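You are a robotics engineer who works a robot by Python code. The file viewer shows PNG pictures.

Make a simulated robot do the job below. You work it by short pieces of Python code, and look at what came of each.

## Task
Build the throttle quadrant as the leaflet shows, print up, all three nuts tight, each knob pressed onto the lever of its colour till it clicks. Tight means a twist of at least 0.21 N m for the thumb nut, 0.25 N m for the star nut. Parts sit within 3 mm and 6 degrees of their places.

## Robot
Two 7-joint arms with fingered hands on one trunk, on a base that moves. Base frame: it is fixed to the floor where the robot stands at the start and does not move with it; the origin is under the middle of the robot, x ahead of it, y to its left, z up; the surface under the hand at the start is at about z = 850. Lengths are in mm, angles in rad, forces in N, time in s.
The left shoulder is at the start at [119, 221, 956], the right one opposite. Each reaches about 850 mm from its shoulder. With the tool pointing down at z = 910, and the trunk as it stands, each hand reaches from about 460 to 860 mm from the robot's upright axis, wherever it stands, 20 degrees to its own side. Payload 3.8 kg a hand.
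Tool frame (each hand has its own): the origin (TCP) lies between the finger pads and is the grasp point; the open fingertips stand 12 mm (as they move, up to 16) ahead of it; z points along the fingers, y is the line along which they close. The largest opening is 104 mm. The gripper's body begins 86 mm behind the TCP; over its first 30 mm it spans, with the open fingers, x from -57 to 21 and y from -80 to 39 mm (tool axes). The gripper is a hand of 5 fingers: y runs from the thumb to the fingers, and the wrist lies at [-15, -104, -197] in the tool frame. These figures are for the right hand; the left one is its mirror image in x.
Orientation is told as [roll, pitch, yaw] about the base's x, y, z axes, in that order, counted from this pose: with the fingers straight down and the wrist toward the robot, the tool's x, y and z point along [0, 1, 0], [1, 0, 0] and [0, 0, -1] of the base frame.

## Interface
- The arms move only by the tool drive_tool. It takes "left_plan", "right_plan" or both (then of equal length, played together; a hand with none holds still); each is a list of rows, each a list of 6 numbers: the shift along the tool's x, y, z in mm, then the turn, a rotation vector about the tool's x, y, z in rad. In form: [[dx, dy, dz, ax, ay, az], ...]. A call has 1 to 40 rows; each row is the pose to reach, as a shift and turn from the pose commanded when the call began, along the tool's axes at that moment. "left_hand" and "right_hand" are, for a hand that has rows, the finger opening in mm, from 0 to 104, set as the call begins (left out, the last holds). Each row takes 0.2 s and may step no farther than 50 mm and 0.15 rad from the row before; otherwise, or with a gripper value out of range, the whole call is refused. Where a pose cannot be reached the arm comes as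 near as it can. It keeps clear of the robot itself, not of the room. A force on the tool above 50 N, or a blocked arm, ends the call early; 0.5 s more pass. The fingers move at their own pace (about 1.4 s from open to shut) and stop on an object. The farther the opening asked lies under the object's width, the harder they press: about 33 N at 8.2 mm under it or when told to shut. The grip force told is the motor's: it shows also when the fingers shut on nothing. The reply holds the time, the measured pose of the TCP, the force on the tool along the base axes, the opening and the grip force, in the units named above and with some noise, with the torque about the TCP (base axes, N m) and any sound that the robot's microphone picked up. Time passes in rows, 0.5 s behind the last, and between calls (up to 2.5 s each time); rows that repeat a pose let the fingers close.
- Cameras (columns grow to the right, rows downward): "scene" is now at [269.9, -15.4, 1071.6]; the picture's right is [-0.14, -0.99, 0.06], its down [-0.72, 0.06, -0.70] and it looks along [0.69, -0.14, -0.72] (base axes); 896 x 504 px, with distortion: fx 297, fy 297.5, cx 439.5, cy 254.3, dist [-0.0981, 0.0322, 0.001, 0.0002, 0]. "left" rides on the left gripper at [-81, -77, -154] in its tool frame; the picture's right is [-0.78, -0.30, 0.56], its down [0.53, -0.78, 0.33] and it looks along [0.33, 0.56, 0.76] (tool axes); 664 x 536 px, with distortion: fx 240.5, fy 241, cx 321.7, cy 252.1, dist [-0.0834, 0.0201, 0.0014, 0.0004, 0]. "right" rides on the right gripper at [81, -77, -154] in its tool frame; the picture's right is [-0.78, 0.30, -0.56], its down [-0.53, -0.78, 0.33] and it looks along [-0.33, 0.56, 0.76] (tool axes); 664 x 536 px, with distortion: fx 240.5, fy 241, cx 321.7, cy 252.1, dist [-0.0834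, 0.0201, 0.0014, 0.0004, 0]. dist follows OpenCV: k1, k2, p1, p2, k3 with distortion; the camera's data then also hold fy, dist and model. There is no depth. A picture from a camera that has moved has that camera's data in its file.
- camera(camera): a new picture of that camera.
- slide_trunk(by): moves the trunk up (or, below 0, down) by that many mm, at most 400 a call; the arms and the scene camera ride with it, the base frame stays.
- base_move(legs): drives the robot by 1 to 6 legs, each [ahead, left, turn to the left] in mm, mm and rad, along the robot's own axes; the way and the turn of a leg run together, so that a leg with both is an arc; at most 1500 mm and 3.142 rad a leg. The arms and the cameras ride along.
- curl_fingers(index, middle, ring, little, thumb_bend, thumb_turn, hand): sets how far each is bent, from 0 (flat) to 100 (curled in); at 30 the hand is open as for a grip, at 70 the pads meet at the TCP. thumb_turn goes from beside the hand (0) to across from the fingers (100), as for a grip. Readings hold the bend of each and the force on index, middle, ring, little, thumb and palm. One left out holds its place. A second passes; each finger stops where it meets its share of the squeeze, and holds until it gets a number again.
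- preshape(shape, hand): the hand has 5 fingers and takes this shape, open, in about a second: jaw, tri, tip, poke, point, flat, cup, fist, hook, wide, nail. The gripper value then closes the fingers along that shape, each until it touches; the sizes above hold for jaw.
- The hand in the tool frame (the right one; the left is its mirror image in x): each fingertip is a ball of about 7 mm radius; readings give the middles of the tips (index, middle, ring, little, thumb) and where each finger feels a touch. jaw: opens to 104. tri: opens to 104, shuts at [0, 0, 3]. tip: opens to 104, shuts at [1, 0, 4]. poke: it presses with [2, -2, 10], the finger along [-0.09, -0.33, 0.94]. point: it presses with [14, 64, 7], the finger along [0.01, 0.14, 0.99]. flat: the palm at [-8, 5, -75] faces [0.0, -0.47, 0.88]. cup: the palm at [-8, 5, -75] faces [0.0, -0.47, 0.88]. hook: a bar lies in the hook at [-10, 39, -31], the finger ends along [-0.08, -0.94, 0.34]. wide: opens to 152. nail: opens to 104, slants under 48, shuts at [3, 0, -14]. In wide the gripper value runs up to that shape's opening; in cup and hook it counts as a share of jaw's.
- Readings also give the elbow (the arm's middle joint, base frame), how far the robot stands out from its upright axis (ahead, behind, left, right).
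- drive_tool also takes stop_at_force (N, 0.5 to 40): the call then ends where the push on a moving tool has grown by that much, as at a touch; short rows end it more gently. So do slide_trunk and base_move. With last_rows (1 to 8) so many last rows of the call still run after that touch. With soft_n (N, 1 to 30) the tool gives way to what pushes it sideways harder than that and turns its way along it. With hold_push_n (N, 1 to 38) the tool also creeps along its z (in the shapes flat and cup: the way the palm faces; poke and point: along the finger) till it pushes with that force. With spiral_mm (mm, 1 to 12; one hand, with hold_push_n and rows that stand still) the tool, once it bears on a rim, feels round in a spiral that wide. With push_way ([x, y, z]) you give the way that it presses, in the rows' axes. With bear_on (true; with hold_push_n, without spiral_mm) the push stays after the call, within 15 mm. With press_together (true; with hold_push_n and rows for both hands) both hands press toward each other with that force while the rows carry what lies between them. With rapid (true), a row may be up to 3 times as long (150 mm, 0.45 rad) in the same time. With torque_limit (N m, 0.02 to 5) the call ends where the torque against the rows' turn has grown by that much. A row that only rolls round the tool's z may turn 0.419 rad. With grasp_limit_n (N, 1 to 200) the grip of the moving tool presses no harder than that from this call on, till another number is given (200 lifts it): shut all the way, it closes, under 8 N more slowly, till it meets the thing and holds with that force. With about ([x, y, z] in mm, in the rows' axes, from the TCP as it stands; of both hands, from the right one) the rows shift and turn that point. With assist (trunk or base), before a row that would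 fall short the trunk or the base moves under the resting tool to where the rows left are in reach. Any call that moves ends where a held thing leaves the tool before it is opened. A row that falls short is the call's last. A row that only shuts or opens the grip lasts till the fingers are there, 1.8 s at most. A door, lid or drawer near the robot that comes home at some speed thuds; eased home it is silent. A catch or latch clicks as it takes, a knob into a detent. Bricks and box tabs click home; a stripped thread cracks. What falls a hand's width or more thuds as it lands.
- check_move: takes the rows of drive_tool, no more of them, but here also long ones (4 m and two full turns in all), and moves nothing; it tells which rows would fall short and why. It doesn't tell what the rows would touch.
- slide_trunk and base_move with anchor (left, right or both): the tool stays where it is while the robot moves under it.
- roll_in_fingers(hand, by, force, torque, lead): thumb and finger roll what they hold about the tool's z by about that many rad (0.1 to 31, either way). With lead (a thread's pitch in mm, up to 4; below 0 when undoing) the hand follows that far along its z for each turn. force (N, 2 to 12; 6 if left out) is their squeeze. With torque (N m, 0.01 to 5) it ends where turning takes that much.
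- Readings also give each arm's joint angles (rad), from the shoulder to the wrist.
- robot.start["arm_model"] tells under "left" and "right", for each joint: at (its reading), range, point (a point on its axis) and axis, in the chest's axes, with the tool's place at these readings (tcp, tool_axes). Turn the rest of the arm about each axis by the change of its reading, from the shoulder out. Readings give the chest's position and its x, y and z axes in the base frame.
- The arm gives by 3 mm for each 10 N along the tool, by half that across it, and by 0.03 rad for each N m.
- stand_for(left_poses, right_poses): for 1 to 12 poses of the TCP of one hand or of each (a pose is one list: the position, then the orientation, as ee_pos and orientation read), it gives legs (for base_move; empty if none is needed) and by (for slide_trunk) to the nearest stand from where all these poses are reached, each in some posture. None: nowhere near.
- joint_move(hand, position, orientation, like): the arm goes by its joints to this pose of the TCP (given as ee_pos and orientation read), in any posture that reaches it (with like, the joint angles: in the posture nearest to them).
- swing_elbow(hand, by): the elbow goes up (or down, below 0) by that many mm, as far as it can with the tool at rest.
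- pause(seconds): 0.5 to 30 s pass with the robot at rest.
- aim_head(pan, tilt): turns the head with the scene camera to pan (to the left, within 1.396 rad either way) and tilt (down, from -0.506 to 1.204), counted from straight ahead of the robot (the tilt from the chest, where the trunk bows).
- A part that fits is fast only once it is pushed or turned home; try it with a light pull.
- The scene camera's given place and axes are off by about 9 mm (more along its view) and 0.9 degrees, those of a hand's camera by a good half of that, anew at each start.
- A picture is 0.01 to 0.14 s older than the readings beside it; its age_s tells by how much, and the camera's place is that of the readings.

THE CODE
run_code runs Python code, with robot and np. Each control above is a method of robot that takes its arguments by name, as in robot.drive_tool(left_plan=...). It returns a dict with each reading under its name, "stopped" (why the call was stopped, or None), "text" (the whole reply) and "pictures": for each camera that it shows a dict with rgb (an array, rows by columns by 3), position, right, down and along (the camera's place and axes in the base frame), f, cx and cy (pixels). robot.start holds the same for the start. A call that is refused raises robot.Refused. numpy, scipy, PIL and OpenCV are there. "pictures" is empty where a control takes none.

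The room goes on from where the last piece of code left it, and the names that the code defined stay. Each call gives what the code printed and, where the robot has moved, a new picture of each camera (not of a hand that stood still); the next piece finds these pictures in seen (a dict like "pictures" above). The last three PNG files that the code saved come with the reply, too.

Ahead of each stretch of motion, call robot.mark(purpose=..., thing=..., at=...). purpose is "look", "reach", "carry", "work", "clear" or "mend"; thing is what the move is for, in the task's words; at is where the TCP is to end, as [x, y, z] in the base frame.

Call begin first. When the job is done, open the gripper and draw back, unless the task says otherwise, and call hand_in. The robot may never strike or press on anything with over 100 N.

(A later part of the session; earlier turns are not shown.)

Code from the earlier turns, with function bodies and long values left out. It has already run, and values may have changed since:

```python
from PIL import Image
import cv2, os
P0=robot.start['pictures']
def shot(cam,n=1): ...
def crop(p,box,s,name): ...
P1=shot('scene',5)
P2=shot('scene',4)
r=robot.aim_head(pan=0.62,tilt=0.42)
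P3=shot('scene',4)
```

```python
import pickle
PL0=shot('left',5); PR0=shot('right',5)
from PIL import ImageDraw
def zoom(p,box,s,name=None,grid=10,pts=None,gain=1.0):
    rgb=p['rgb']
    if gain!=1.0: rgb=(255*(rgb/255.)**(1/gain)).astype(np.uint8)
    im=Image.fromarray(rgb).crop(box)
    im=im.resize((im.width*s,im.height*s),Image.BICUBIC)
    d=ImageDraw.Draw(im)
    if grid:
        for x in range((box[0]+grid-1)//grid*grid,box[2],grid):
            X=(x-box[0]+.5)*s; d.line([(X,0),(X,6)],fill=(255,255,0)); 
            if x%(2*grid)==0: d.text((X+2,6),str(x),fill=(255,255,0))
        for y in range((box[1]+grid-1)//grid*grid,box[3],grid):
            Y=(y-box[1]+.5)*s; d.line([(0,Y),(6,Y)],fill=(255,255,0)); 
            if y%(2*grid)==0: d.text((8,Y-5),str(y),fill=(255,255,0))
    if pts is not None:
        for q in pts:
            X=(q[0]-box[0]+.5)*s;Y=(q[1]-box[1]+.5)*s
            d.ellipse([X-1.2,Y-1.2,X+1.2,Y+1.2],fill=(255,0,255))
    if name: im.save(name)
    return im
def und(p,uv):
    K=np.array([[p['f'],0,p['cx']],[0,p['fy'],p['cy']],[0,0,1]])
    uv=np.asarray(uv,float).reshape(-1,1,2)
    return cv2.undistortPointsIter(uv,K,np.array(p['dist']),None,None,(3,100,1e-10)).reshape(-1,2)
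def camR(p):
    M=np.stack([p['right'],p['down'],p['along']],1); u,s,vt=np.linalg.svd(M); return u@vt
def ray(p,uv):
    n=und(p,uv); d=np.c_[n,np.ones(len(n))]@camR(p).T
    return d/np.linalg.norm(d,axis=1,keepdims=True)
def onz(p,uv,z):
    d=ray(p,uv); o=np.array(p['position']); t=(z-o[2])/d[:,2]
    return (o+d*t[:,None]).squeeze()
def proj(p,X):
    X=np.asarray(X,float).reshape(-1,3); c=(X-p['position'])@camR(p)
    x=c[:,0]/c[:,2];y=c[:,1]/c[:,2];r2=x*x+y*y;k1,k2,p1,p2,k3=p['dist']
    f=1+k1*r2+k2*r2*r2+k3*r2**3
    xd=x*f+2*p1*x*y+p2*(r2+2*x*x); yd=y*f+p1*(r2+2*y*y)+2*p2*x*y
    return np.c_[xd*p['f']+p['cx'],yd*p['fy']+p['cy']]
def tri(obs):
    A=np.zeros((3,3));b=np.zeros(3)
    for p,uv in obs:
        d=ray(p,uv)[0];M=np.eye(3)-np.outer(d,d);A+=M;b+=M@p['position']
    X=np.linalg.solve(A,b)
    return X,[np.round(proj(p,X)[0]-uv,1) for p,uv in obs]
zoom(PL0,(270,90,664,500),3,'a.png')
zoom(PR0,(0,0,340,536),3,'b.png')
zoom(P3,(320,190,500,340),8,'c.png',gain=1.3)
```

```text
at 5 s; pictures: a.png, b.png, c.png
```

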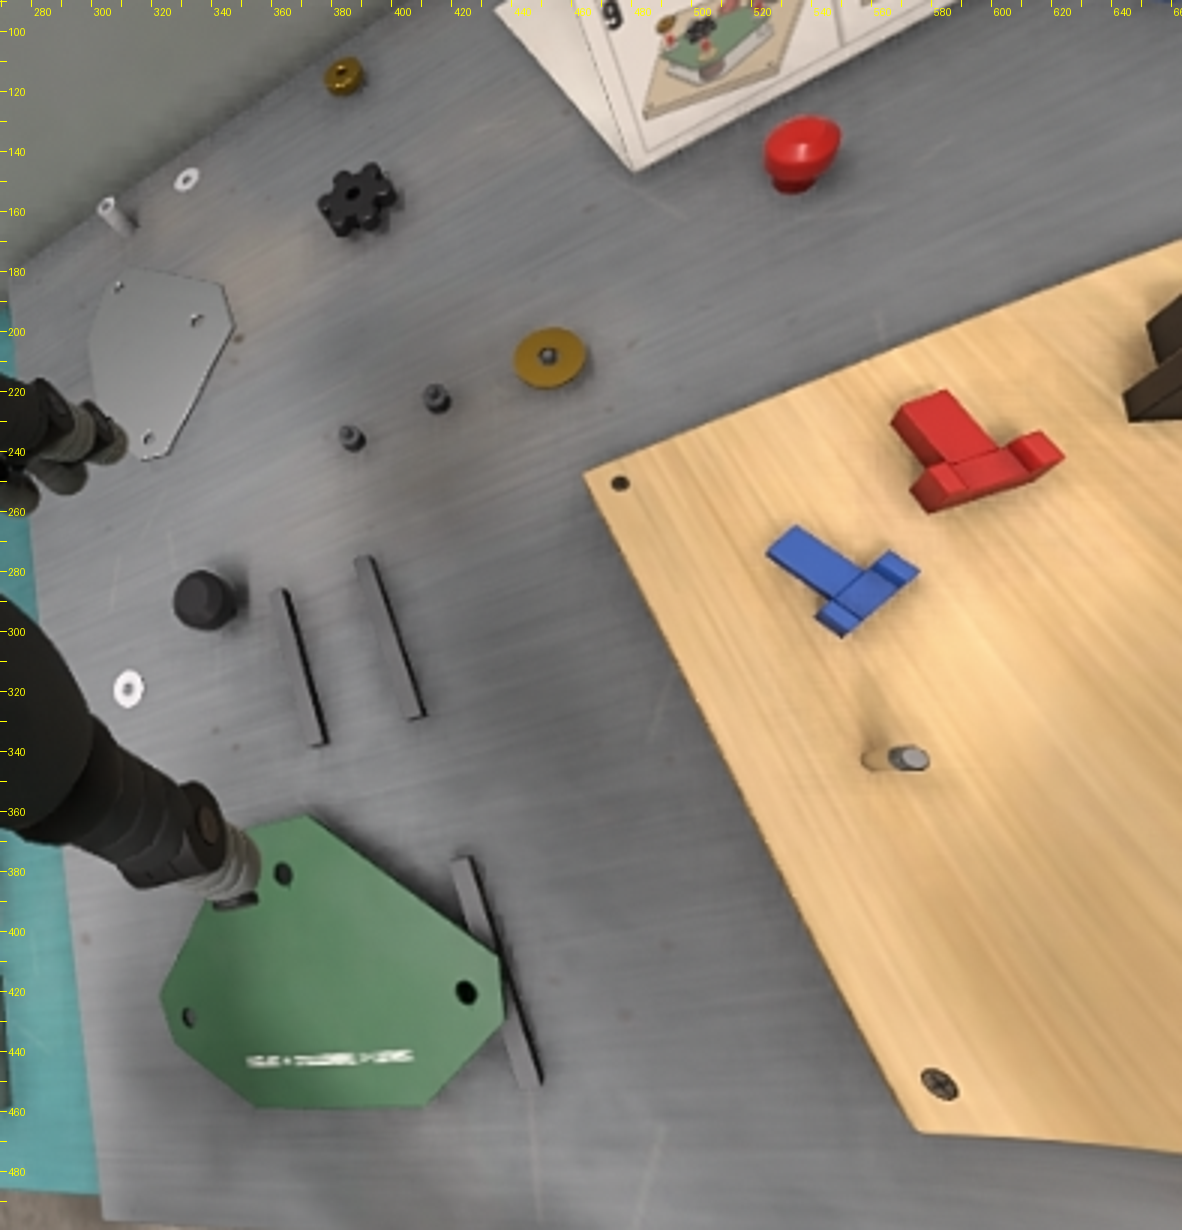

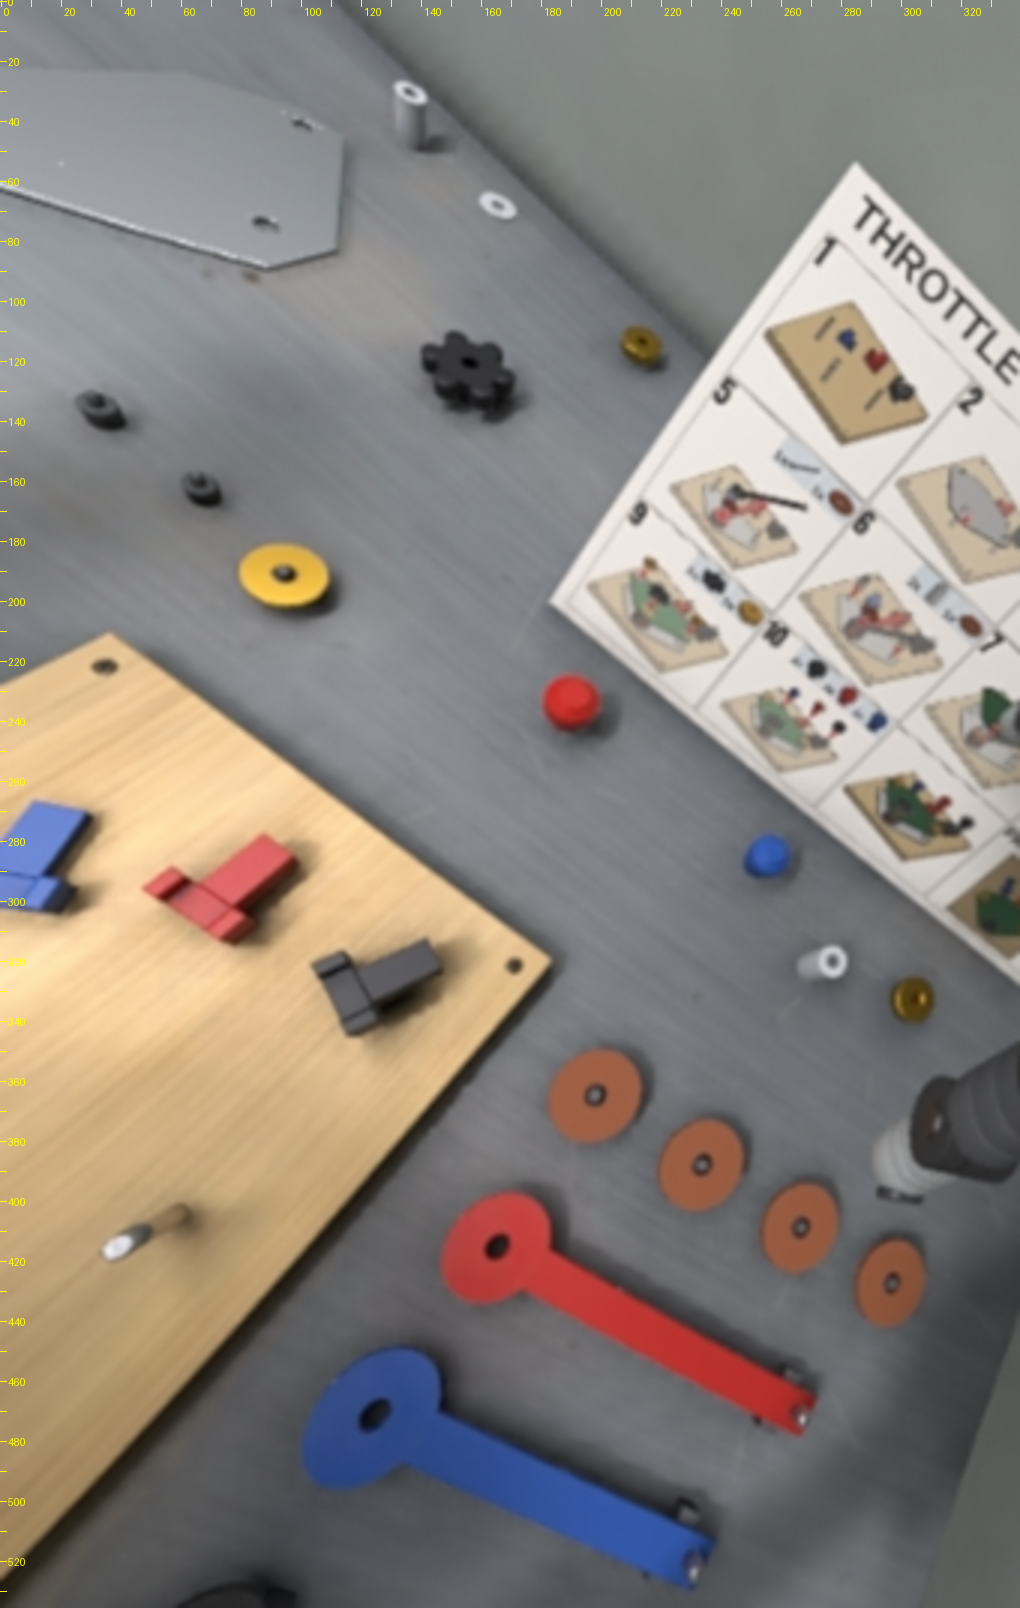

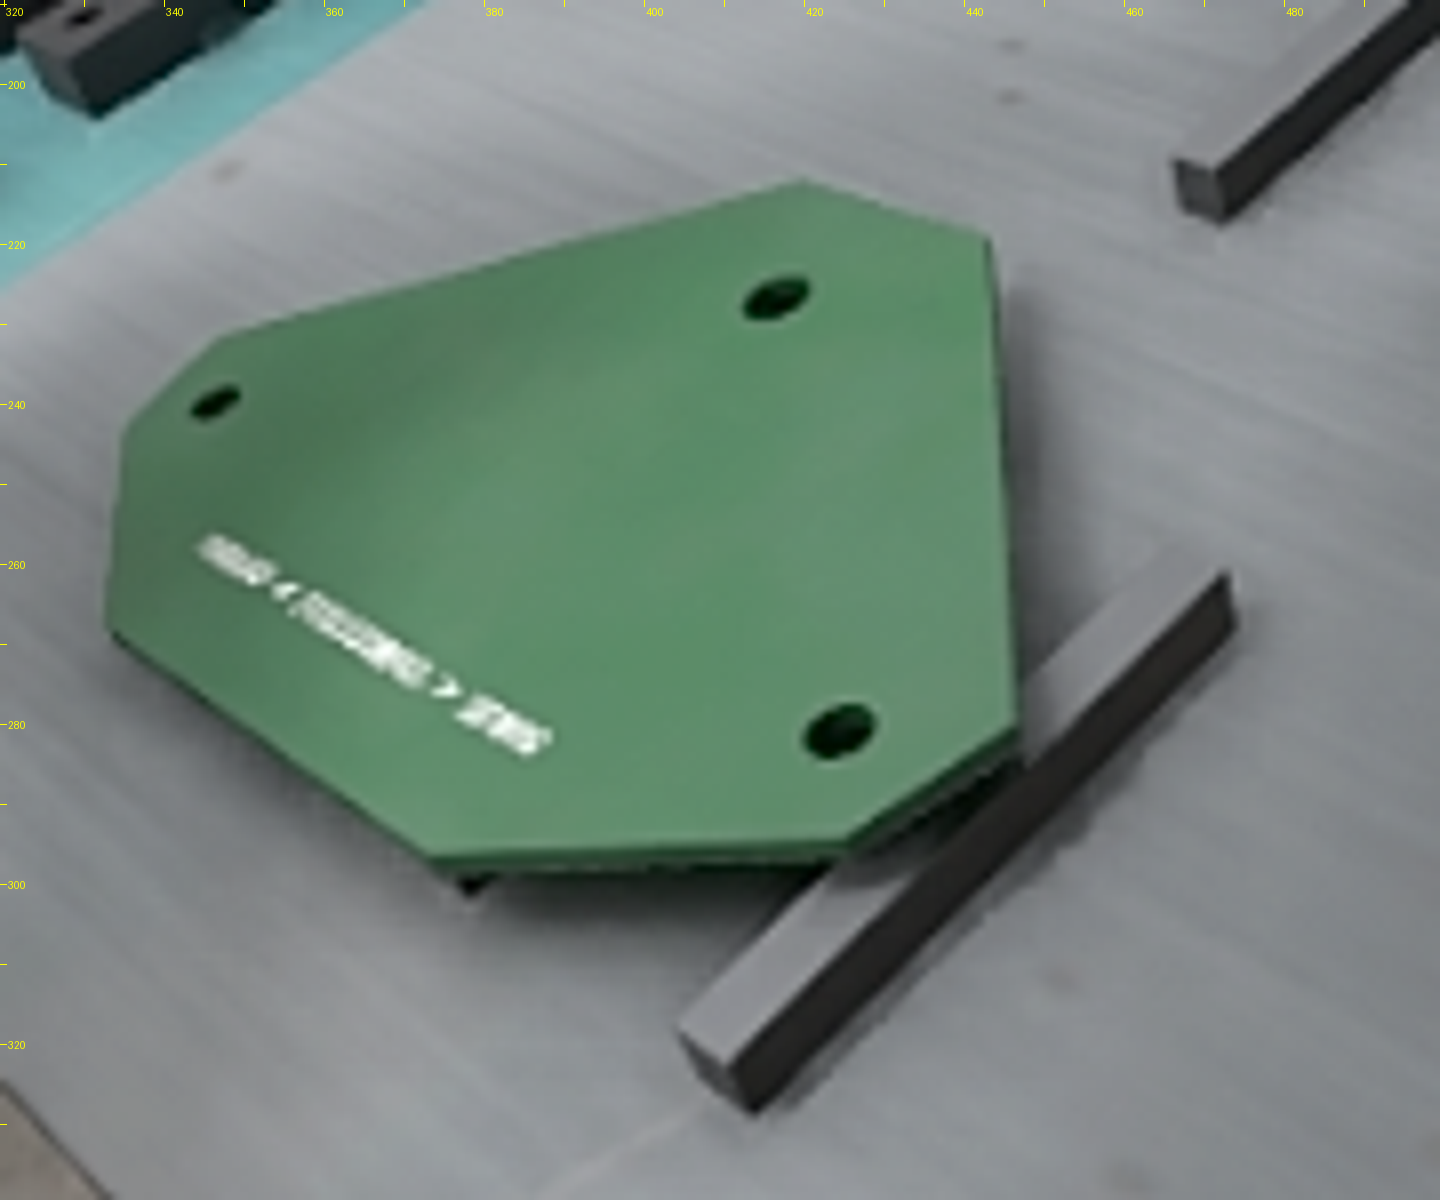

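```python
V={'S0':P0['scene'],'S1':P1,'S2':P2,'S3':P3,'L0':PL0,'R0':PR0}
obs={
'scrFL':{'S0':(350.5,202.5),'S1':(238.5,367.5),'S3':(658,215.3),'L0':(476.2,250.5),'R0':(34.5,221.7)},
'scrFR':{'S0':(546,218.5),'S1':(448.5,367),'S2':(312.3,129.5),'R0':(171,321.5)},
'scrNL':{'S0':(257,444.5),'S3':(538.7,416.7),'L0':(582.7,450.7)},
'scrNR':{'S0':(626.5,464),'S2':(412,323.7)},
'w1':{'S0':(92,202),'S3':(437,173.2),'L0':(312.3,319)},
'w2':{'S0':(318.5,95.3),'S1':(225.3,237),'S3':(617.8,94.3),'L0':(331.7,149.3),'R0':(165.3,67.7)},
'sp2':{'S0':(282.5,78.5),'S1':(187,220.7),'S3':(585,77.5),'L0':(305.3,158.3),'R0':(136,30)},
'sp1':{'S0':(627.5,174),'S1':(518.5,311),'S2':(391.7,74.5),'R0':(277,320)},
'tn2':{'S0':(386.5,94),'S1':(297,238.5),'S3':(708.5,92),'L0':(383.3,113.7),'R0':(213.7,113.7)},
'tn1':{'S0':(657,183),'S1':(546,315),'S2':(423,81.5),'R0':(304,332.7)},
'star':{'S0':(355.5,112.5),'S1':(261.3,258),'S3':(666.5,114.7),'L0':(387.3,154),'R0':(156,120.3)},
'gh0':{'S0':(277,121),'S1':(169.3,265.2),'S3':(574,119.3),'L0':(335,196.3),'R0':(87.7,73.5)},
'gh1':{'S0':(263.5,103),'S1':(158.4,245.2),'S3':(562,102),'L0':(309,185),'R0':(100.3,40.3)},
'gh2':{'S0':(219,138),'S1':(79.3,287),'S3':(522.3,131.7),'L0':(319.3,235.5)},
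'ch0':{'S0':(48.5,285.5),'S3':(416.5,226.8),'L0':(364,380.8)},
'ch1':{'S0':(67.5,359.7),'S3':(424.5,280.8),'L0':(425,420.3)},
'ch2':{'S3':(346.4,239.8),'L0':(332.5,428.5)},
'stC':{'S0':(456.5,363),'S2':(190,299)},
'stL':{'S0':(337.7,266),'S1':(193.5,479),'S3':(672,285),'L0':(574.5,342.3)},
'stR':{'S0':(571.5,283),'S1':(465,455.5),'S2':(320.3,182.5),'R0':(38.7,415.3)},
'redH':{'S0':(646.5,296),'S1':(550,440.5),'S2':(416.5,183),'R0':(165.3,414.7)},
'bluH':{'S0':(681,360.7),'S2':(448.5,229),'R0':(124.3,471)},
'blkH':{'S0':(744,470),'S2':(491.3,289)},
'd1':{'S0':(612.5,243),'S1':(513,384.5),'S2':(384,141.5),'R0':(198,364.5)},
'd2':{'S0':(667,248),'S1':(561.5,381),'S2':(433.3,137),'R0':(233.7,387.7)},
'd3':{'S0':(719.5,252.5),'S1':(604.5,378),'S2':(474.3,134.5),'R0':(266.7,408.7)},
'd4':{'S0':(773,257),'S1':(643.5,375.5),'S2':(508.5,132.5),'R0':(297,427.3)},
'gold':{'S0':(366.5,169.5),'S1':(263.5,323),'S3':(678.5,180.5),'L0':(452.3,208),'R0':(94.3,190.7)},
}
for k,o in obs.items():
    X,res=tri([(V[v],uv) for v,uv in o.items()])
    print(k,X.round(1),{v:list(r) for v,r in zip(o,res)})
def sheet(names,views,name,half=12,s=7,V=V,marks=None):
    W=2*half*s
    im=Image.new('RGB',(W*len(views),W*len(names)))
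    for i,n in enumerate(names):
        for j,v in enumerate(views):
            if v in obs[n]:
                u,w=obs[n][v]; b=(int(u)-half,int(w)-half,int(u)+half,int(w)+half)
                z=zoom(V[v],b,s,grid=0,pts=[(u,w)],gain=1.3); ImageDraw.Draw(z).text((2,2),f"{n} {v} {u},{w}",fill=(255,255,0))
                im.paste(z,(j*W,i*W))
    im.save(name)
N=list(obs)
sheet(N[:9],list(V),'a.png');sheet(N[9:18],list(V),'b.png');sheet(N[18:],list(V),'c.png')
```

```text
scrFL [540.2  36.1 875.4] {'S0': [np.float64(-2.0), np.float64(2.0)], 'S1': [np.float64(-2.3), np.float64(6.6)], 'S3': [np.float64(8.5), np.float64(-3.0)], 'L0': [np.float64(1.2), np.float64(0.5)], 'R0': [np.float64(0.2), np.float64(-4.8)]}
scrFR [ 503.5 -184.1  875.4] {'S0': [np.float64(5.6), np.float64(-0.8)], 'S1': [np.float64(4.4), np.float64(3.8)], 'S2': [np.float64(-2.8), np.float64(0.8)], 'R0': [np.float64(-1.7), np.float64(-5.4)]}
scrNL [311.7  76.3 877.9] {'S0': [np.float64(-10.2), np.float64(8.1)], 'S3': [np.float64(7.1), np.float64(2.1)], 'L0': [np.float64(-3.0), np.float64(-4.1)]}
scrNR [ 281.  -156.8  849.2] {'S0': [np.float64(0.8), np.float64(-2.0)], 'S2': [np.float64(-0.3), np.float64(1.8)]}
w1 [588.6 346.4 857.2] {'S0': [np.float64(-4.2), np.float64(3.4)], 'S3': [np.float64(0.8), np.float64(-1.7)], 'L0': [np.float64(0.5), np.float64(-1.4)]}
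w2 [966.7 143.4 855.5] {'S0': [np.float64(-2.0), np.float64(0.8)], 'S1': [np.float64(0.6), np.float64(3.5)], 'S3': [np.float64(2.2), np.float64(-4.8)], 'L0': [np.float64(0.9), np.float64(0.9)], 'R0': [np.float64(1.0), np.float64(-1.3)]}
sp2 [963.4 208.7 890.8] {'S0': [np.float64(-2.4), np.float64(0.9)], 'S1': [np.float64(0.1), np.float64(3.6)], 'S3': [np.float64(2.0), np.float64(-4.6)], 'L0': [np.float64(1.0), np.float64(0.4)], 'R0': [np.float64(1.1), np.float64(-1.1)]}
sp1 [ 581.4 -336.7  885.6] {'S0': [np.float64(4.8), np.float64(-1.3)], 'S1': [np.float64(4.6), np.float64(3.1)], 'S2': [np.float64(-1.8), np.float64(0.4)], 'R0': [np.float64(-1.8), np.float64(-5.4)]}
tn2 [930.8  -2.9 867. ] {'S0': [np.float64(-1.8), np.float64(1.2)], 'S1': [np.float64(0.5), np.float64(3.6)], 'S3': [np.float64(5.6), np.float64(-5.8)], 'L0': [np.float64(0.6), np.float64(1.3)], 'R0': [np.float64(0.4), np.float64(-2.3)]}
tn1 [ 590.2 -407.1  865.8] {'S0': [np.float64(5.2), np.float64(-1.5)], 'S1': [np.float64(4.0), np.float64(2.4)], 'S2': [np.float64(-1.4), np.float64(0.9)], 'R0': [np.float64(-1.8), np.float64(-5.2)]}
star [806.8  49.8 875.4] {'S0': [np.float64(-1.7), np.float64(0.9)], 'S1': [np.float64(0.1), np.float64(4.5)], 'S3': [np.float64(5.1), np.float64(-5.6)], 'L0': [np.float64(0.4), np.float64(1.3)], 'R0': [np.float64(0.6), np.float64(-2.1)]}
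gh0 [816.1 190.9 860.4] {'S0': [np.float64(-2.8), np.float64(1.1)], 'S1': [np.float64(-0.4), np.float64(4.2)], 'S3': [np.float64(2.5), np.float64(-4.3)], 'L0': [np.float64(1.2), np.float64(0.3)], 'R0': [np.float64(1.2), np.float64(-1.8)]}
gh1 [904.8 238.5 861.5] {'S0': [np.float64(-2.2), np.float64(1.5)], 'S1': [np.float64(0.1), np.float64(3.4)], 'S3': [np.float64(1.7), np.float64(-4.4)], 'L0': [np.float64(1.2), np.float64(0.5)], 'R0': [np.float64(1.0), np.float64(-1.6)]}
gh2 [754.  265.6 859.7] {'S0': [np.float64(-2.7), np.float64(1.7)], 'S1': [np.float64(-0.2), np.float64(4.0)], 'S3': [np.float64(1.7), np.float64(-3.5)], 'L0': [np.float64(-0.0), np.float64(-1.1)]}
ch0 [448.8 279.2 870.6] {'S0': [np.float64(-10.2), np.float64(4.9)], 'S3': [np.float64(1.5), np.float64(-1.3)], 'L0': [np.float64(0.5), np.float64(-2.2)]}
ch1 [375.7 212.  878. ] {'S0': [np.float64(-13.9), np.float64(6.7)], 'S3': [np.float64(2.1), np.float64(-0.4)], 'L0': [np.float64(0.2), np.float64(-2.9)]}
ch2 [399.2 365.5 865.7] {'S3': [np.float64(-1.0), np.float64(-0.1)], 'L0': [np.float64(0.4), np.float64(-0.8)]}
stC [338.7 -44.2 911.5] {'S0': [np.float64(0.7), np.float64(-1.3)], 'S2': [np.float64(-0.5), np.float64(1.6)]}
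stL [401.1  27.2 927.3] {'S0': [np.float64(-4.8), np.float64(2.5)], 'S1': [np.float64(-9.9), np.float64(12.6)], 'S3': [np.float64(13.4), np.float64(-1.8)], 'L0': [np.float64(-3.4), np.float64(-4.1)]}
stR [ 371.7 -129.5  930.6] {'S0': [np.float64(10.0), np.float64(0.6)], 'S1': [np.float64(7.5), np.float64(9.0)], 'S2': [np.float64(-3.9), np.float64(-1.1)], 'R0': [np.float64(0.2), np.float64(-10.3)]}
redH [ 394.8 -244.5  869.6] {'S0': [np.float64(7.8), np.float64(-0.4)], 'S1': [np.float64(5.6), np.float64(5.4)], 'S2': [np.float64(-0.3), np.float64(0.4)], 'R0': [np.float64(-1.1), np.float64(-8.4)]}
bluH [ 329.3 -234.3  869.9] {'S0': [np.float64(13.4), np.float64(4.3)], 'S2': [np.float64(2.2), np.float64(1.7)], 'R0': [np.float64(0.0), np.float64(-10.4)]}
blkH [ 267.  -240.8  845.8] {'S0': [np.float64(1.2), np.float64(-2.5)], 'S2': [np.float64(-0.4), np.float64(2.0)]}
d1 [ 466.9 -251.4  868.8] {'S0': [np.float64(6.5), np.float64(-1.1)], 'S1': [np.float64(5.0), np.float64(3.8)], 'S2': [np.float64(-1.5), np.float64(1.1)], 'R0': [np.float64(-1.7), np.float64(-6.7)]}
d2 [ 457.2 -319.3  866.7] {'S0': [np.float64(7.1), np.float64(-1.6)], 'S1': [np.float64(5.6), np.float64(3.6)], 'S2': [np.float64(-0.9), np.float64(1.3)], 'R0': [np.float64(-1.8), np.float64(-7.4)]}
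d3 [ 446.9 -387.8  864.5] {'S0': [np.float64(7.8), np.float64(-1.4)], 'S1': [np.float64(6.0), np.float64(3.3)], 'S2': [np.float64(-0.3), np.float64(1.0)], 'R0': [np.float64(-2.0), np.float64(-8.1)]}
d4 [ 436.  -456.8  862.7] {'S0': [np.float64(8.7), np.float64(-1.5)], 'S1': [np.float64(5.9), np.float64(2.7)], 'S2': [np.float64(0.3), np.float64(1.0)], 'R0': [np.float64(-2.2), np.float64(-8.2)]}
gold [623.1  23.  868.6] {'S0': [np.float64(-1.7), np.float64(0.9)], 'S1': [np.float64(-0.4), np.float64(5.4)], 'S3': [np.float64(6.7), np.float64(-3.9)], 'L0': [np.float64(0.7), np.float64(1.1)], 'R0': [np.float64(0.3), np.float64(-3.6)]}
at 5 s; pictures: a.png, b.png, c.png
```

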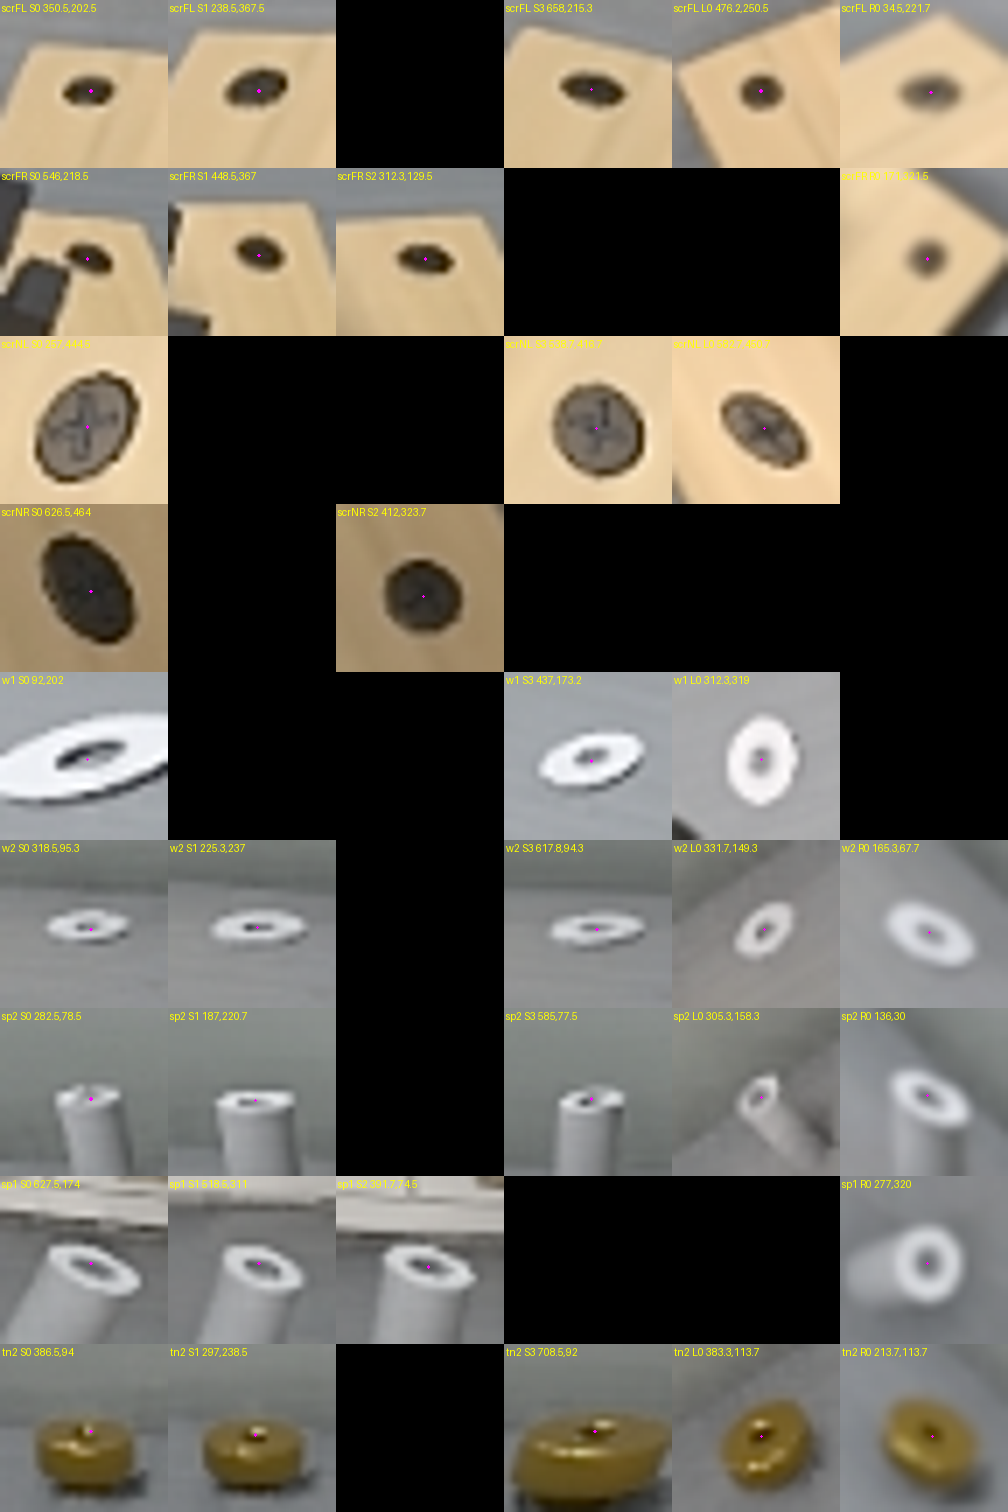

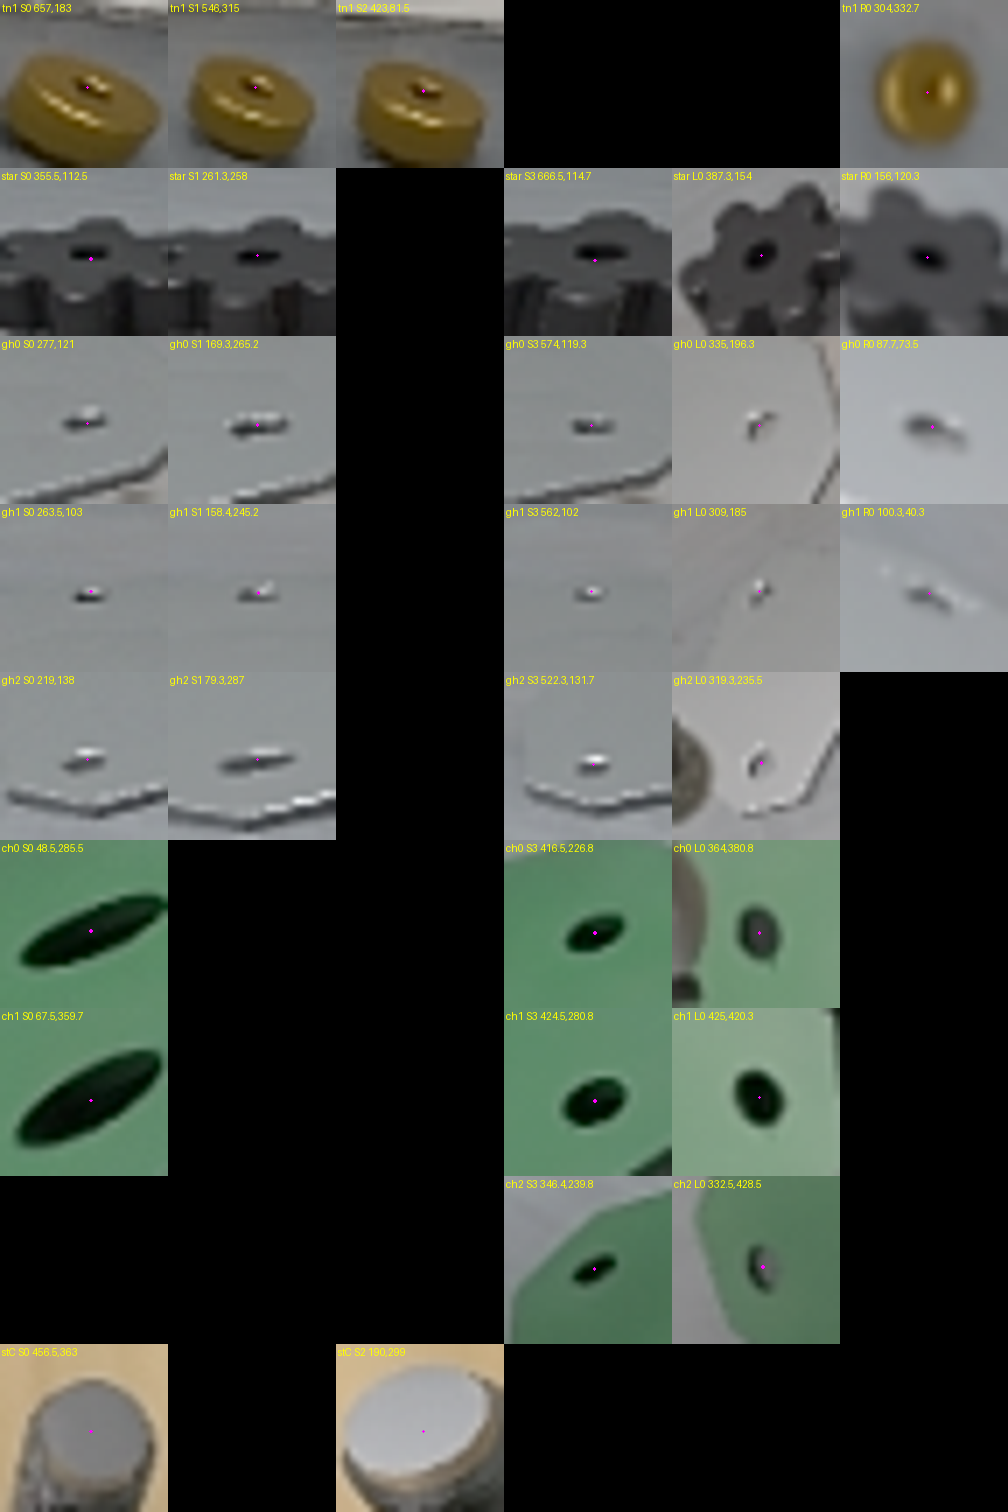

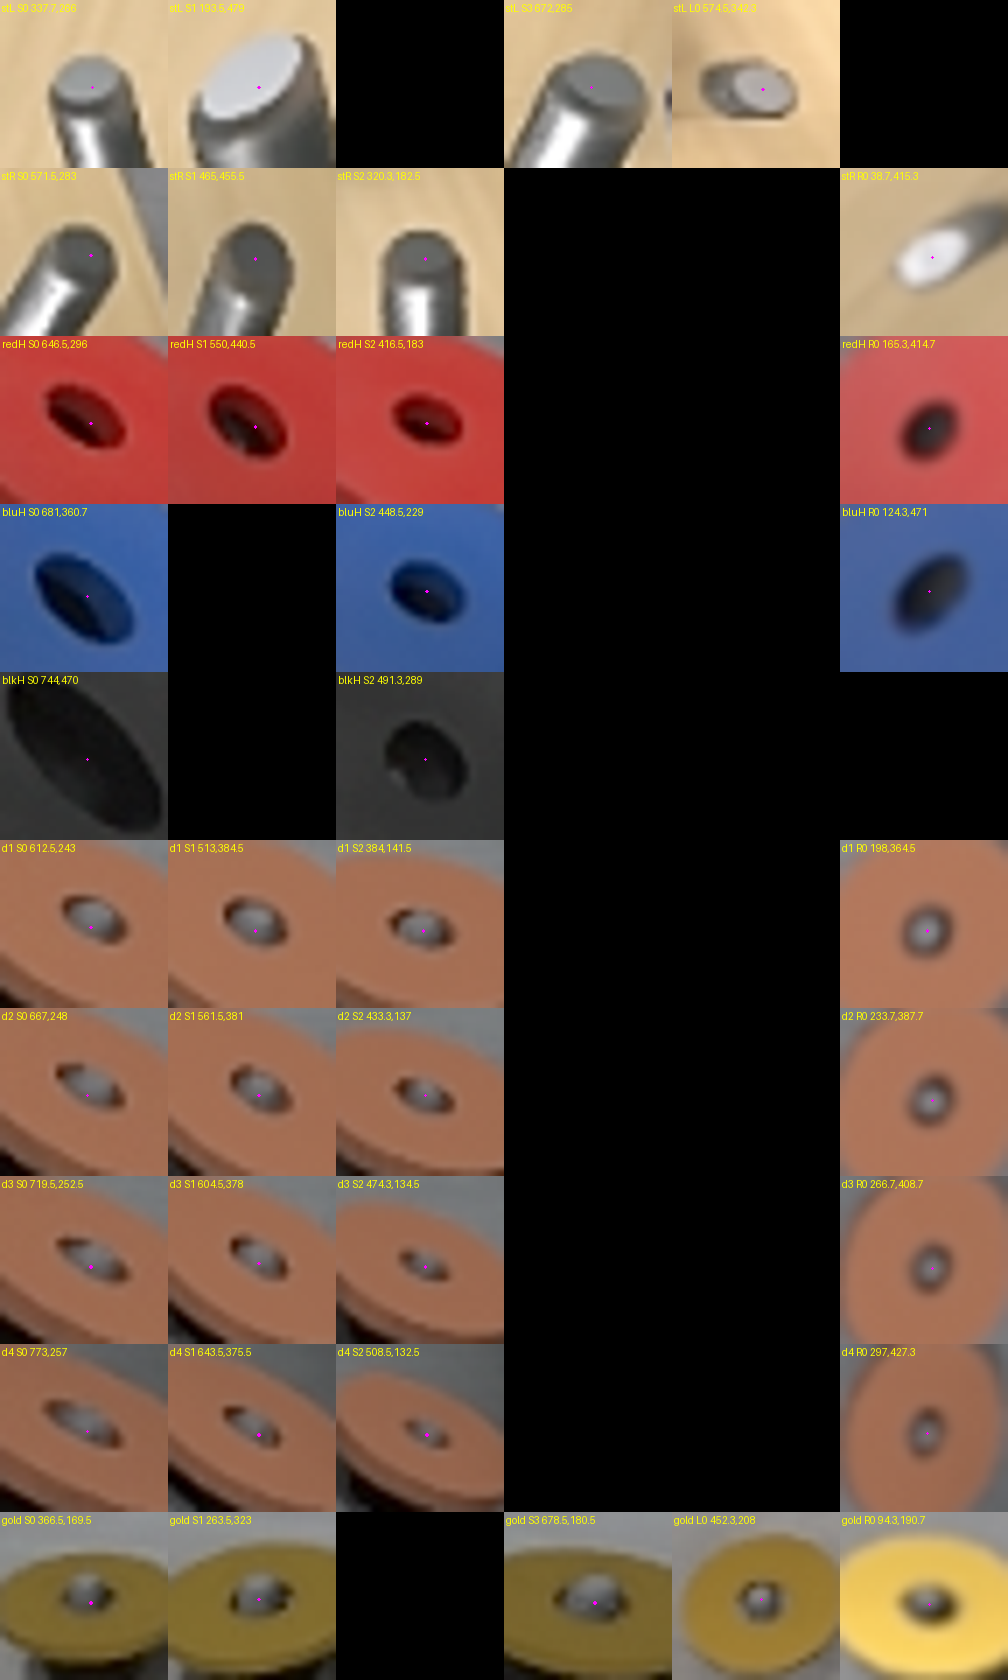

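```python
from scipy.optimize import least_squares
from scipy.spatial.transform import Rotation as Rot
def adj(n,v,du,dv):
    u,w=obs[n][v]; obs[n][v]=(u+du,w+dv)
for a in [('scrFL','S0',-.3,0),('scrFL','S1',-.3,-.5),('scrFL','S3',.1,.1),('scrFL','L0',.1,.1),('scrFL','R0',-.1,0),('scrFR','S0',.2,0),('scrFR','S1',.1,-.3),('scrNL','S0',0,.1),('scrNL','S3',.4,.3),('scrNL','L0',0,.2),('scrNR','S0',-.4,-.3),
 ('w1','S0',.4,-.6),('w1','S3',0,-.3),('w1','L0',.1,.1),('w2','S0',-.4,-.5),('w2','S1',0,-.1),('w2','S3',0,-.2),('w2','R0',.1,.3),('sp2','S0',-.4,-.2),('sp2','S1',0,.2),('sp2','S3',0,.5),('sp2','L0',.1,-.4),('sp2','R0',.4,0),
 ('sp1','S0',.4,.7),('sp1','S1',.6,.7),('sp1','R0',.1,-.1),('tn2','S0',-.5,-.1),('tn2','S1',0,.2),('tn2','S3',.3,-.5),('tn2','R0',-.3,-.3),('tn1','S0',.7,0),('tn1','S1',.3,-.1),('tn1','S2',.4,-.2),('tn1','R0',-.2,0),
 ('star','S0',-.2,-.8),('star','S1',.1,.1),('star','S3',.7,-1.1),('star','R0',.1,.1),('gh0','S0',-.2,-.4),('gh0','S1',.2,0),('gh0','S3',.2,0),('gh0','R0',.3,.3),('gh1','S0',-.2,.3),('gh1','R0',0,.4),('gh2','S0',-.3,-.1),('gh2','S1',0,-.1),('gh2','L0',-.2,0),
 ('ch0','S0',.3,0),('ch1','S0',-.2,-.2),('ch1','S3',0,.1),('ch1','L0',0,.1),('ch2','L0',0,.2),('stC','S0',.4,-.9),('stC','S2',-.9,-1.5),('stL','S0',-.5,-1.1),('stL','S1',-.9,-1.4),('stL','S3',1.2,-1.1),('stL','L0',0,-.1),('stR','S0',-1,-.7),('stR','S1',.1,-.9),('stR','S2',-.5,-.9),('stR','R0',.1,0),
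 ('redH','S0',-.7,-1),('redH','S1',-1.1,-.7),('redH','S2',.1,-.5),('redH','R0',0,.3),('bluH','S0',-.5,.3),('bluH','S2',.1,0),('bluH','R0',.1,.2),('blkH','S0',-.4,-.5),('blkH','S2',.1,.3),
 ('d1','S0',.6,-1),('d1','S1',0,-1.2),('d1','S2',-.2,-.4),('d1','R0',.1,.1),('d2','S0',.4,-1.4),('d2','S1',.3,-.8),('d2','S2',-.1,0),('d2','R0',-.2,.1),('d3','S0',.3,-1),('d3','S1',0,-.8),('d3','S2',-.1,-.2),('d3','R0',-.2,0),('d4','S0',-.5,-.6),('d4','S1',-.9,-1.1),('d4','S2',0,-.3),('d4','R0',-.1,-.2),
 ('gold','S0',-.4,-.6),('gold','S1',.4,0),('gold','S3',-.4,-.2),('gold','L0',.1,.3),('gold','R0',0,.1)]: adj(*a)
CAMOF={'S':'scene','L':'left','R':'right'}
CAL={c:np.zeros(6) for c in ('scene','left','right')}
def corr(p,c):
    R=camR(p); R2=R@Rot.from_rotvec(c[3:]).as_matrix()
    q=dict(p); q['position']=np.array(p['position'])+R@c[:3]; q['right'],q['down'],q['along']=R2.T
    return q
def ba(obs,V,same=(),zfix={},verbose=True,sig=0.4):
    names=list(obs); X0=np.array([tri([(corr(V[v],CAL[CAMOF[v[0]]]),uv) for v,uv in obs[n].items()])[0] for n in names])
    cams=['scene','left','right']; vs=sorted({v for n in names for v in obs[n]})
    idx={v:[i for i,n in enumerate(names) if v in obs[n]] for v in vs}
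    uvs={v:np.array([obs[names[i]][v] for i in idx[v]]) for v in vs}
    pri={'scene':np.array([6,6,10,.012,.012,.012]),'left':np.array([3.5,3.5,6,.007,.007,.007]),'right':np.array([3.5,3.5,6,.007,.007,.007])}
    pv=np.array([.3,.3,.3,.001,.001,.001])
    def f(x,full=False):
        C={c:x[6*i:6*i+6] for i,c in enumerate(cams)}; D=x[18:18+6*len(vs)].reshape(-1,6); X=x[18+6*len(vs):].reshape(-1,3)
        r=[];out={}
        for j,v in enumerate(vs):
            e=proj(corr(V[v],C[CAMOF[v[0]]]+D[j]),X[idx[v]])-uvs[v]; out[v]=e
            r.append(e.ravel()/sig); r.append(D[j]/pv)
        for c in cams: r.append(C[c]/pri[c])
        for g in same:
            z=np.array([X[names.index(n),2] for n in g]); r.append((z-z.mean())/.2)
        for n,(z,s) in zfix.items(): r.append([(X[names.index(n),2]-z)/s])
        if full: return C,D,X,out
        return np.concatenate(r)
    x0=np.r_[np.concatenate([CAL[c] for c in cams]),np.zeros(6*len(vs)),X0.ravel()]
    s=least_squares(f,x0,x_scale='jac',loss='soft_l1',f_scale=1.5)
    C,D,X,out=f(s.x,True)
    cov=np.linalg.inv(s.jac.T@s.jac); sd=np.sqrt(np.diag(cov))
    if verbose:
        for i,c in enumerate(cams): print(c,C[c][:3].round(1),np.degrees(C[c][3:]).round(2),'sd',sd[6*i:6*i+3].round(1))
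        for j,v in enumerate(vs): print(v,'rms',np.sqrt((out[v]**2).mean()).round(2),'max',names[idx[v][np.abs(out[v]).max(1).argmax()]],np.abs(out[v]).max().round(1),D[j,:3].round(1),np.degrees(D[j,3:]).round(2))
        for i,n in enumerate(names): print(n,X[i].round(1),sd[18+6*len(vs)+3*i:][:3].round(1))
    return C,dict(zip(names,X)),dict(zip(vs,D))
SAME=[('scrFL','scrFR','scrNL','scrNR'),('w1','w2'),('sp1','sp2'),('tn1','tn2'),('gh0','gh1','gh2'),('ch0','ch1','ch2'),('d1','d2','d3','d4'),('stL','stR'),('redH','bluH','blkH')]
C,LM,DV=ba(obs,V,SAME)
```

```text
scene [-1.4  2.7 -7.2] [-0.08  0.59 -0.78] sd [0.5 0.9 1.2]
left [ 0.5 -2.3  5.1] [-0.19  0.27 -0.04] sd [2.5 2.1 1.3]
right [-5.2 -7.8  6.2] [-0.03  0.29  0.13] sd [3.6 2.2 1.7]
L0 rms 0.75 max ch1 3.6 [ 0. -0.  0.] [-0.    0.01 -0.  ]
R0 rms 0.12 max tn2 0.3 [-0. -0.  0.] [-0.    0.01  0.  ]
S0 rms 0.17 max ch0 0.5 [-0.   0.1  0. ] [ 0.01 -0.   -0.03]
S1 rms 0.11 max tn2 0.3 [-0.  -0.1  0. ] [0.01 0.02 0.03]
S2 rms 0.14 max tn1 0.3 [0. 0. 0.] [-0.03 -0.    0.01]
S3 rms 0.67 max ch2 3.2 [-0.  -0.  -0.1] [ 0.01 -0.01 -0.01]
scrFL [544.6  35.9 870.5] [3.9 1.2 3.2]
scrFR [ 507.3 -185.8  870.5] [3.6 2.3 3.2]
scrNL [309.6  74.9 870.5] [1.4 1.1 3.2]
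scrNR [ 272.5 -146.4  870.5] [1.1 1.8 3.2]
w1 [588.3 346.8 853. ] [4.6 4.3 3.5]
w2 [969.1 142.6 853. ] [8.9 2.7 3.5]
sp2 [970.  209.9 885.7] [8.9 3.3 3.1]
sp1 [ 581.9 -338.1  885.6] [4.5 4.  3.1]
tn2 [929.3  -4.  868.1] [8.4 2.  3.3]
tn1 [ 589.  -407.6  868.2] [4.6 4.8 3.3]
star [808.7  48.6 874.7] [6.9 1.8 3.2]
gh0 [821.3 191.5 855.4] [7.1 2.9 3.5]
gh1 [910.8 240.  855.4] [8.2 3.5 3.5]
gh2 [753.3 265.6 855.4] [6.4 3.5 3.5]
ch0 [447.8 279.7 865.8] [3.  3.4 3.3]
ch1 [376.9 219.  866.2] [2.2 2.8 3.3]
ch2 [399.4 362.8 865.9] [2.6 4.3 3.3]
stC [326.1 -41.6 926.7] [1.7 0.8 2.6]
stL [400.2  26.3 925.2] [2.4 0.8 2.6]
stR [ 374.  -130.   925.1] [2.1 1.6 2.6]
redH [ 395.1 -246.3  867.4] [2.4 2.9 3.2]
bluH [ 329.9 -235.3  867.4] [1.7 2.7 3.2]
blkH [ 259.6 -225.   867.4] [1.1 2.6 3.2]
d1 [ 468.3 -253.4  867.4] [3.2 3.  3.2]
d2 [ 457.1 -320.7  867.5] [3.1 3.7 3.2]
d3 [ 445.6 -387.8  867.4] [3.  4.5 3.2]
d4 [ 434.2 -455.1  867.4] [2.9 5.2 3.3]
gold [626.9  22.1 865.6] [4.8 1.3 3.3]
at 5 s; pictures: none, as the robot has not moved
```

```python
SAME=[g for g in SAME if g[0]!='ch0']
C,LM,DV=ba(obs,V,SAME,zfix={'w1':(851.6,1.5)})
zoom(P0['scene'],(0,180,280,460),4,'a.png',gain=1.5)
zoom(PL0,(310,350,470,470),8,'b.png',gain=1.3)
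```

```text
scene [-1.3  2.7 -6.9] [-0.13  0.64 -0.78] sd [0.5 0.8 0.6]
left [ 0.5 -3.5  5.3] [-0.25  0.29  0.08] sd [2.  1.6 1. ]
right [-4.8 -8.   6.4] [-0.09  0.32  0.12] sd [2.5 1.7 1.4]
L0 rms 0.15 max sp2 0.4 [ 0. -0.  0.] [-0.    0.01  0.  ]
R0 rms 0.12 max tn1 0.3 [-0. -0.  0.] [-0.    0.01  0.  ]
S0 rms 0.12 max d4 0.3 [-0.   0.1  0. ] [ 0.01 -0.01 -0.02]
S1 rms 0.11 max tn2 0.3 [-0.  -0.1 -0. ] [0.01 0.01 0.02]
S2 rms 0.14 max tn1 0.3 [ 0. -0. -0.] [-0.02  0.    0.01]
S3 rms 0.14 max w2 0.3 [-0.  0. -0.] [ 0.01 -0.   -0.02]
scrFL [545.   35.5 869.8] [2.3 1.1 1.4]
scrFR [ 507.4 -186.5  869.8] [2.1 1.6 1.4]
scrNL [309.7  74.8 869.8] [1.  0.8 1.4]
scrNR [ 272.3 -146.8  869.8] [0.9 1.1 1.4]
w1 [589.4 347.4 851.7] [2.5 2.5 1.4]
w2 [970.4 142.1 851.7] [5.  2.3 1.4]
sp2 [970.8 209.4 884.6] [5.2 2.6 1.4]
sp1 [ 582.3 -339.3  884.6] [2.6 2.5 1.4]
tn2 [930.   -4.7 867.2] [4.9 2.  1.6]
tn1 [ 589.4 -408.9  867.2] [2.8 3.  1.6]
star [809.5  48.1 873.8] [4.  1.7 1.5]
gh0 [822.4 191.3 854.2] [4.1 2.1 1.5]
gh1 [912.  239.7 854.2] [4.8 2.5 1.5]
gh2 [754.6 265.6 854.2] [3.7 2.4 1.5]
ch0 [449.4 281.9 863.1] [1.9 2.1 1.6]
ch1 [374.9 214.  870.5] [1.4 1.6 1.5]
ch2 [400.6 369.5 856.4] [1.7 2.6 1.9]
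stC [326.2 -41.8 926.1] [1.3 0.7 1.4]
stL [400.4  26.1 924.6] [1.4 0.8 1.2]
stR [ 374.1 -130.4  924.6] [1.3 1.1 1.2]
redH [ 395.1 -246.9  866.8] [1.5 1.8 1.5]
bluH [ 329.8 -235.9  866.8] [1.2 1.7 1.5]
blkH [ 259.4 -225.6  866.8] [0.9 1.6 1.5]
d1 [ 468.4 -254.2  866.7] [1.9 1.9 1.5]
d2 [ 457.1 -321.5  866.7] [1.9 2.2 1.5]
d3 [ 445.6 -388.8  866.7] [1.9 2.7 1.5]
d4 [ 434.1 -456.2  866.7] [1.9 3.1 1.5]
gold [627.4  21.7 864.7] [2.8 1.3 1.5]
at 5 s; pictures: a.png, b.png
```

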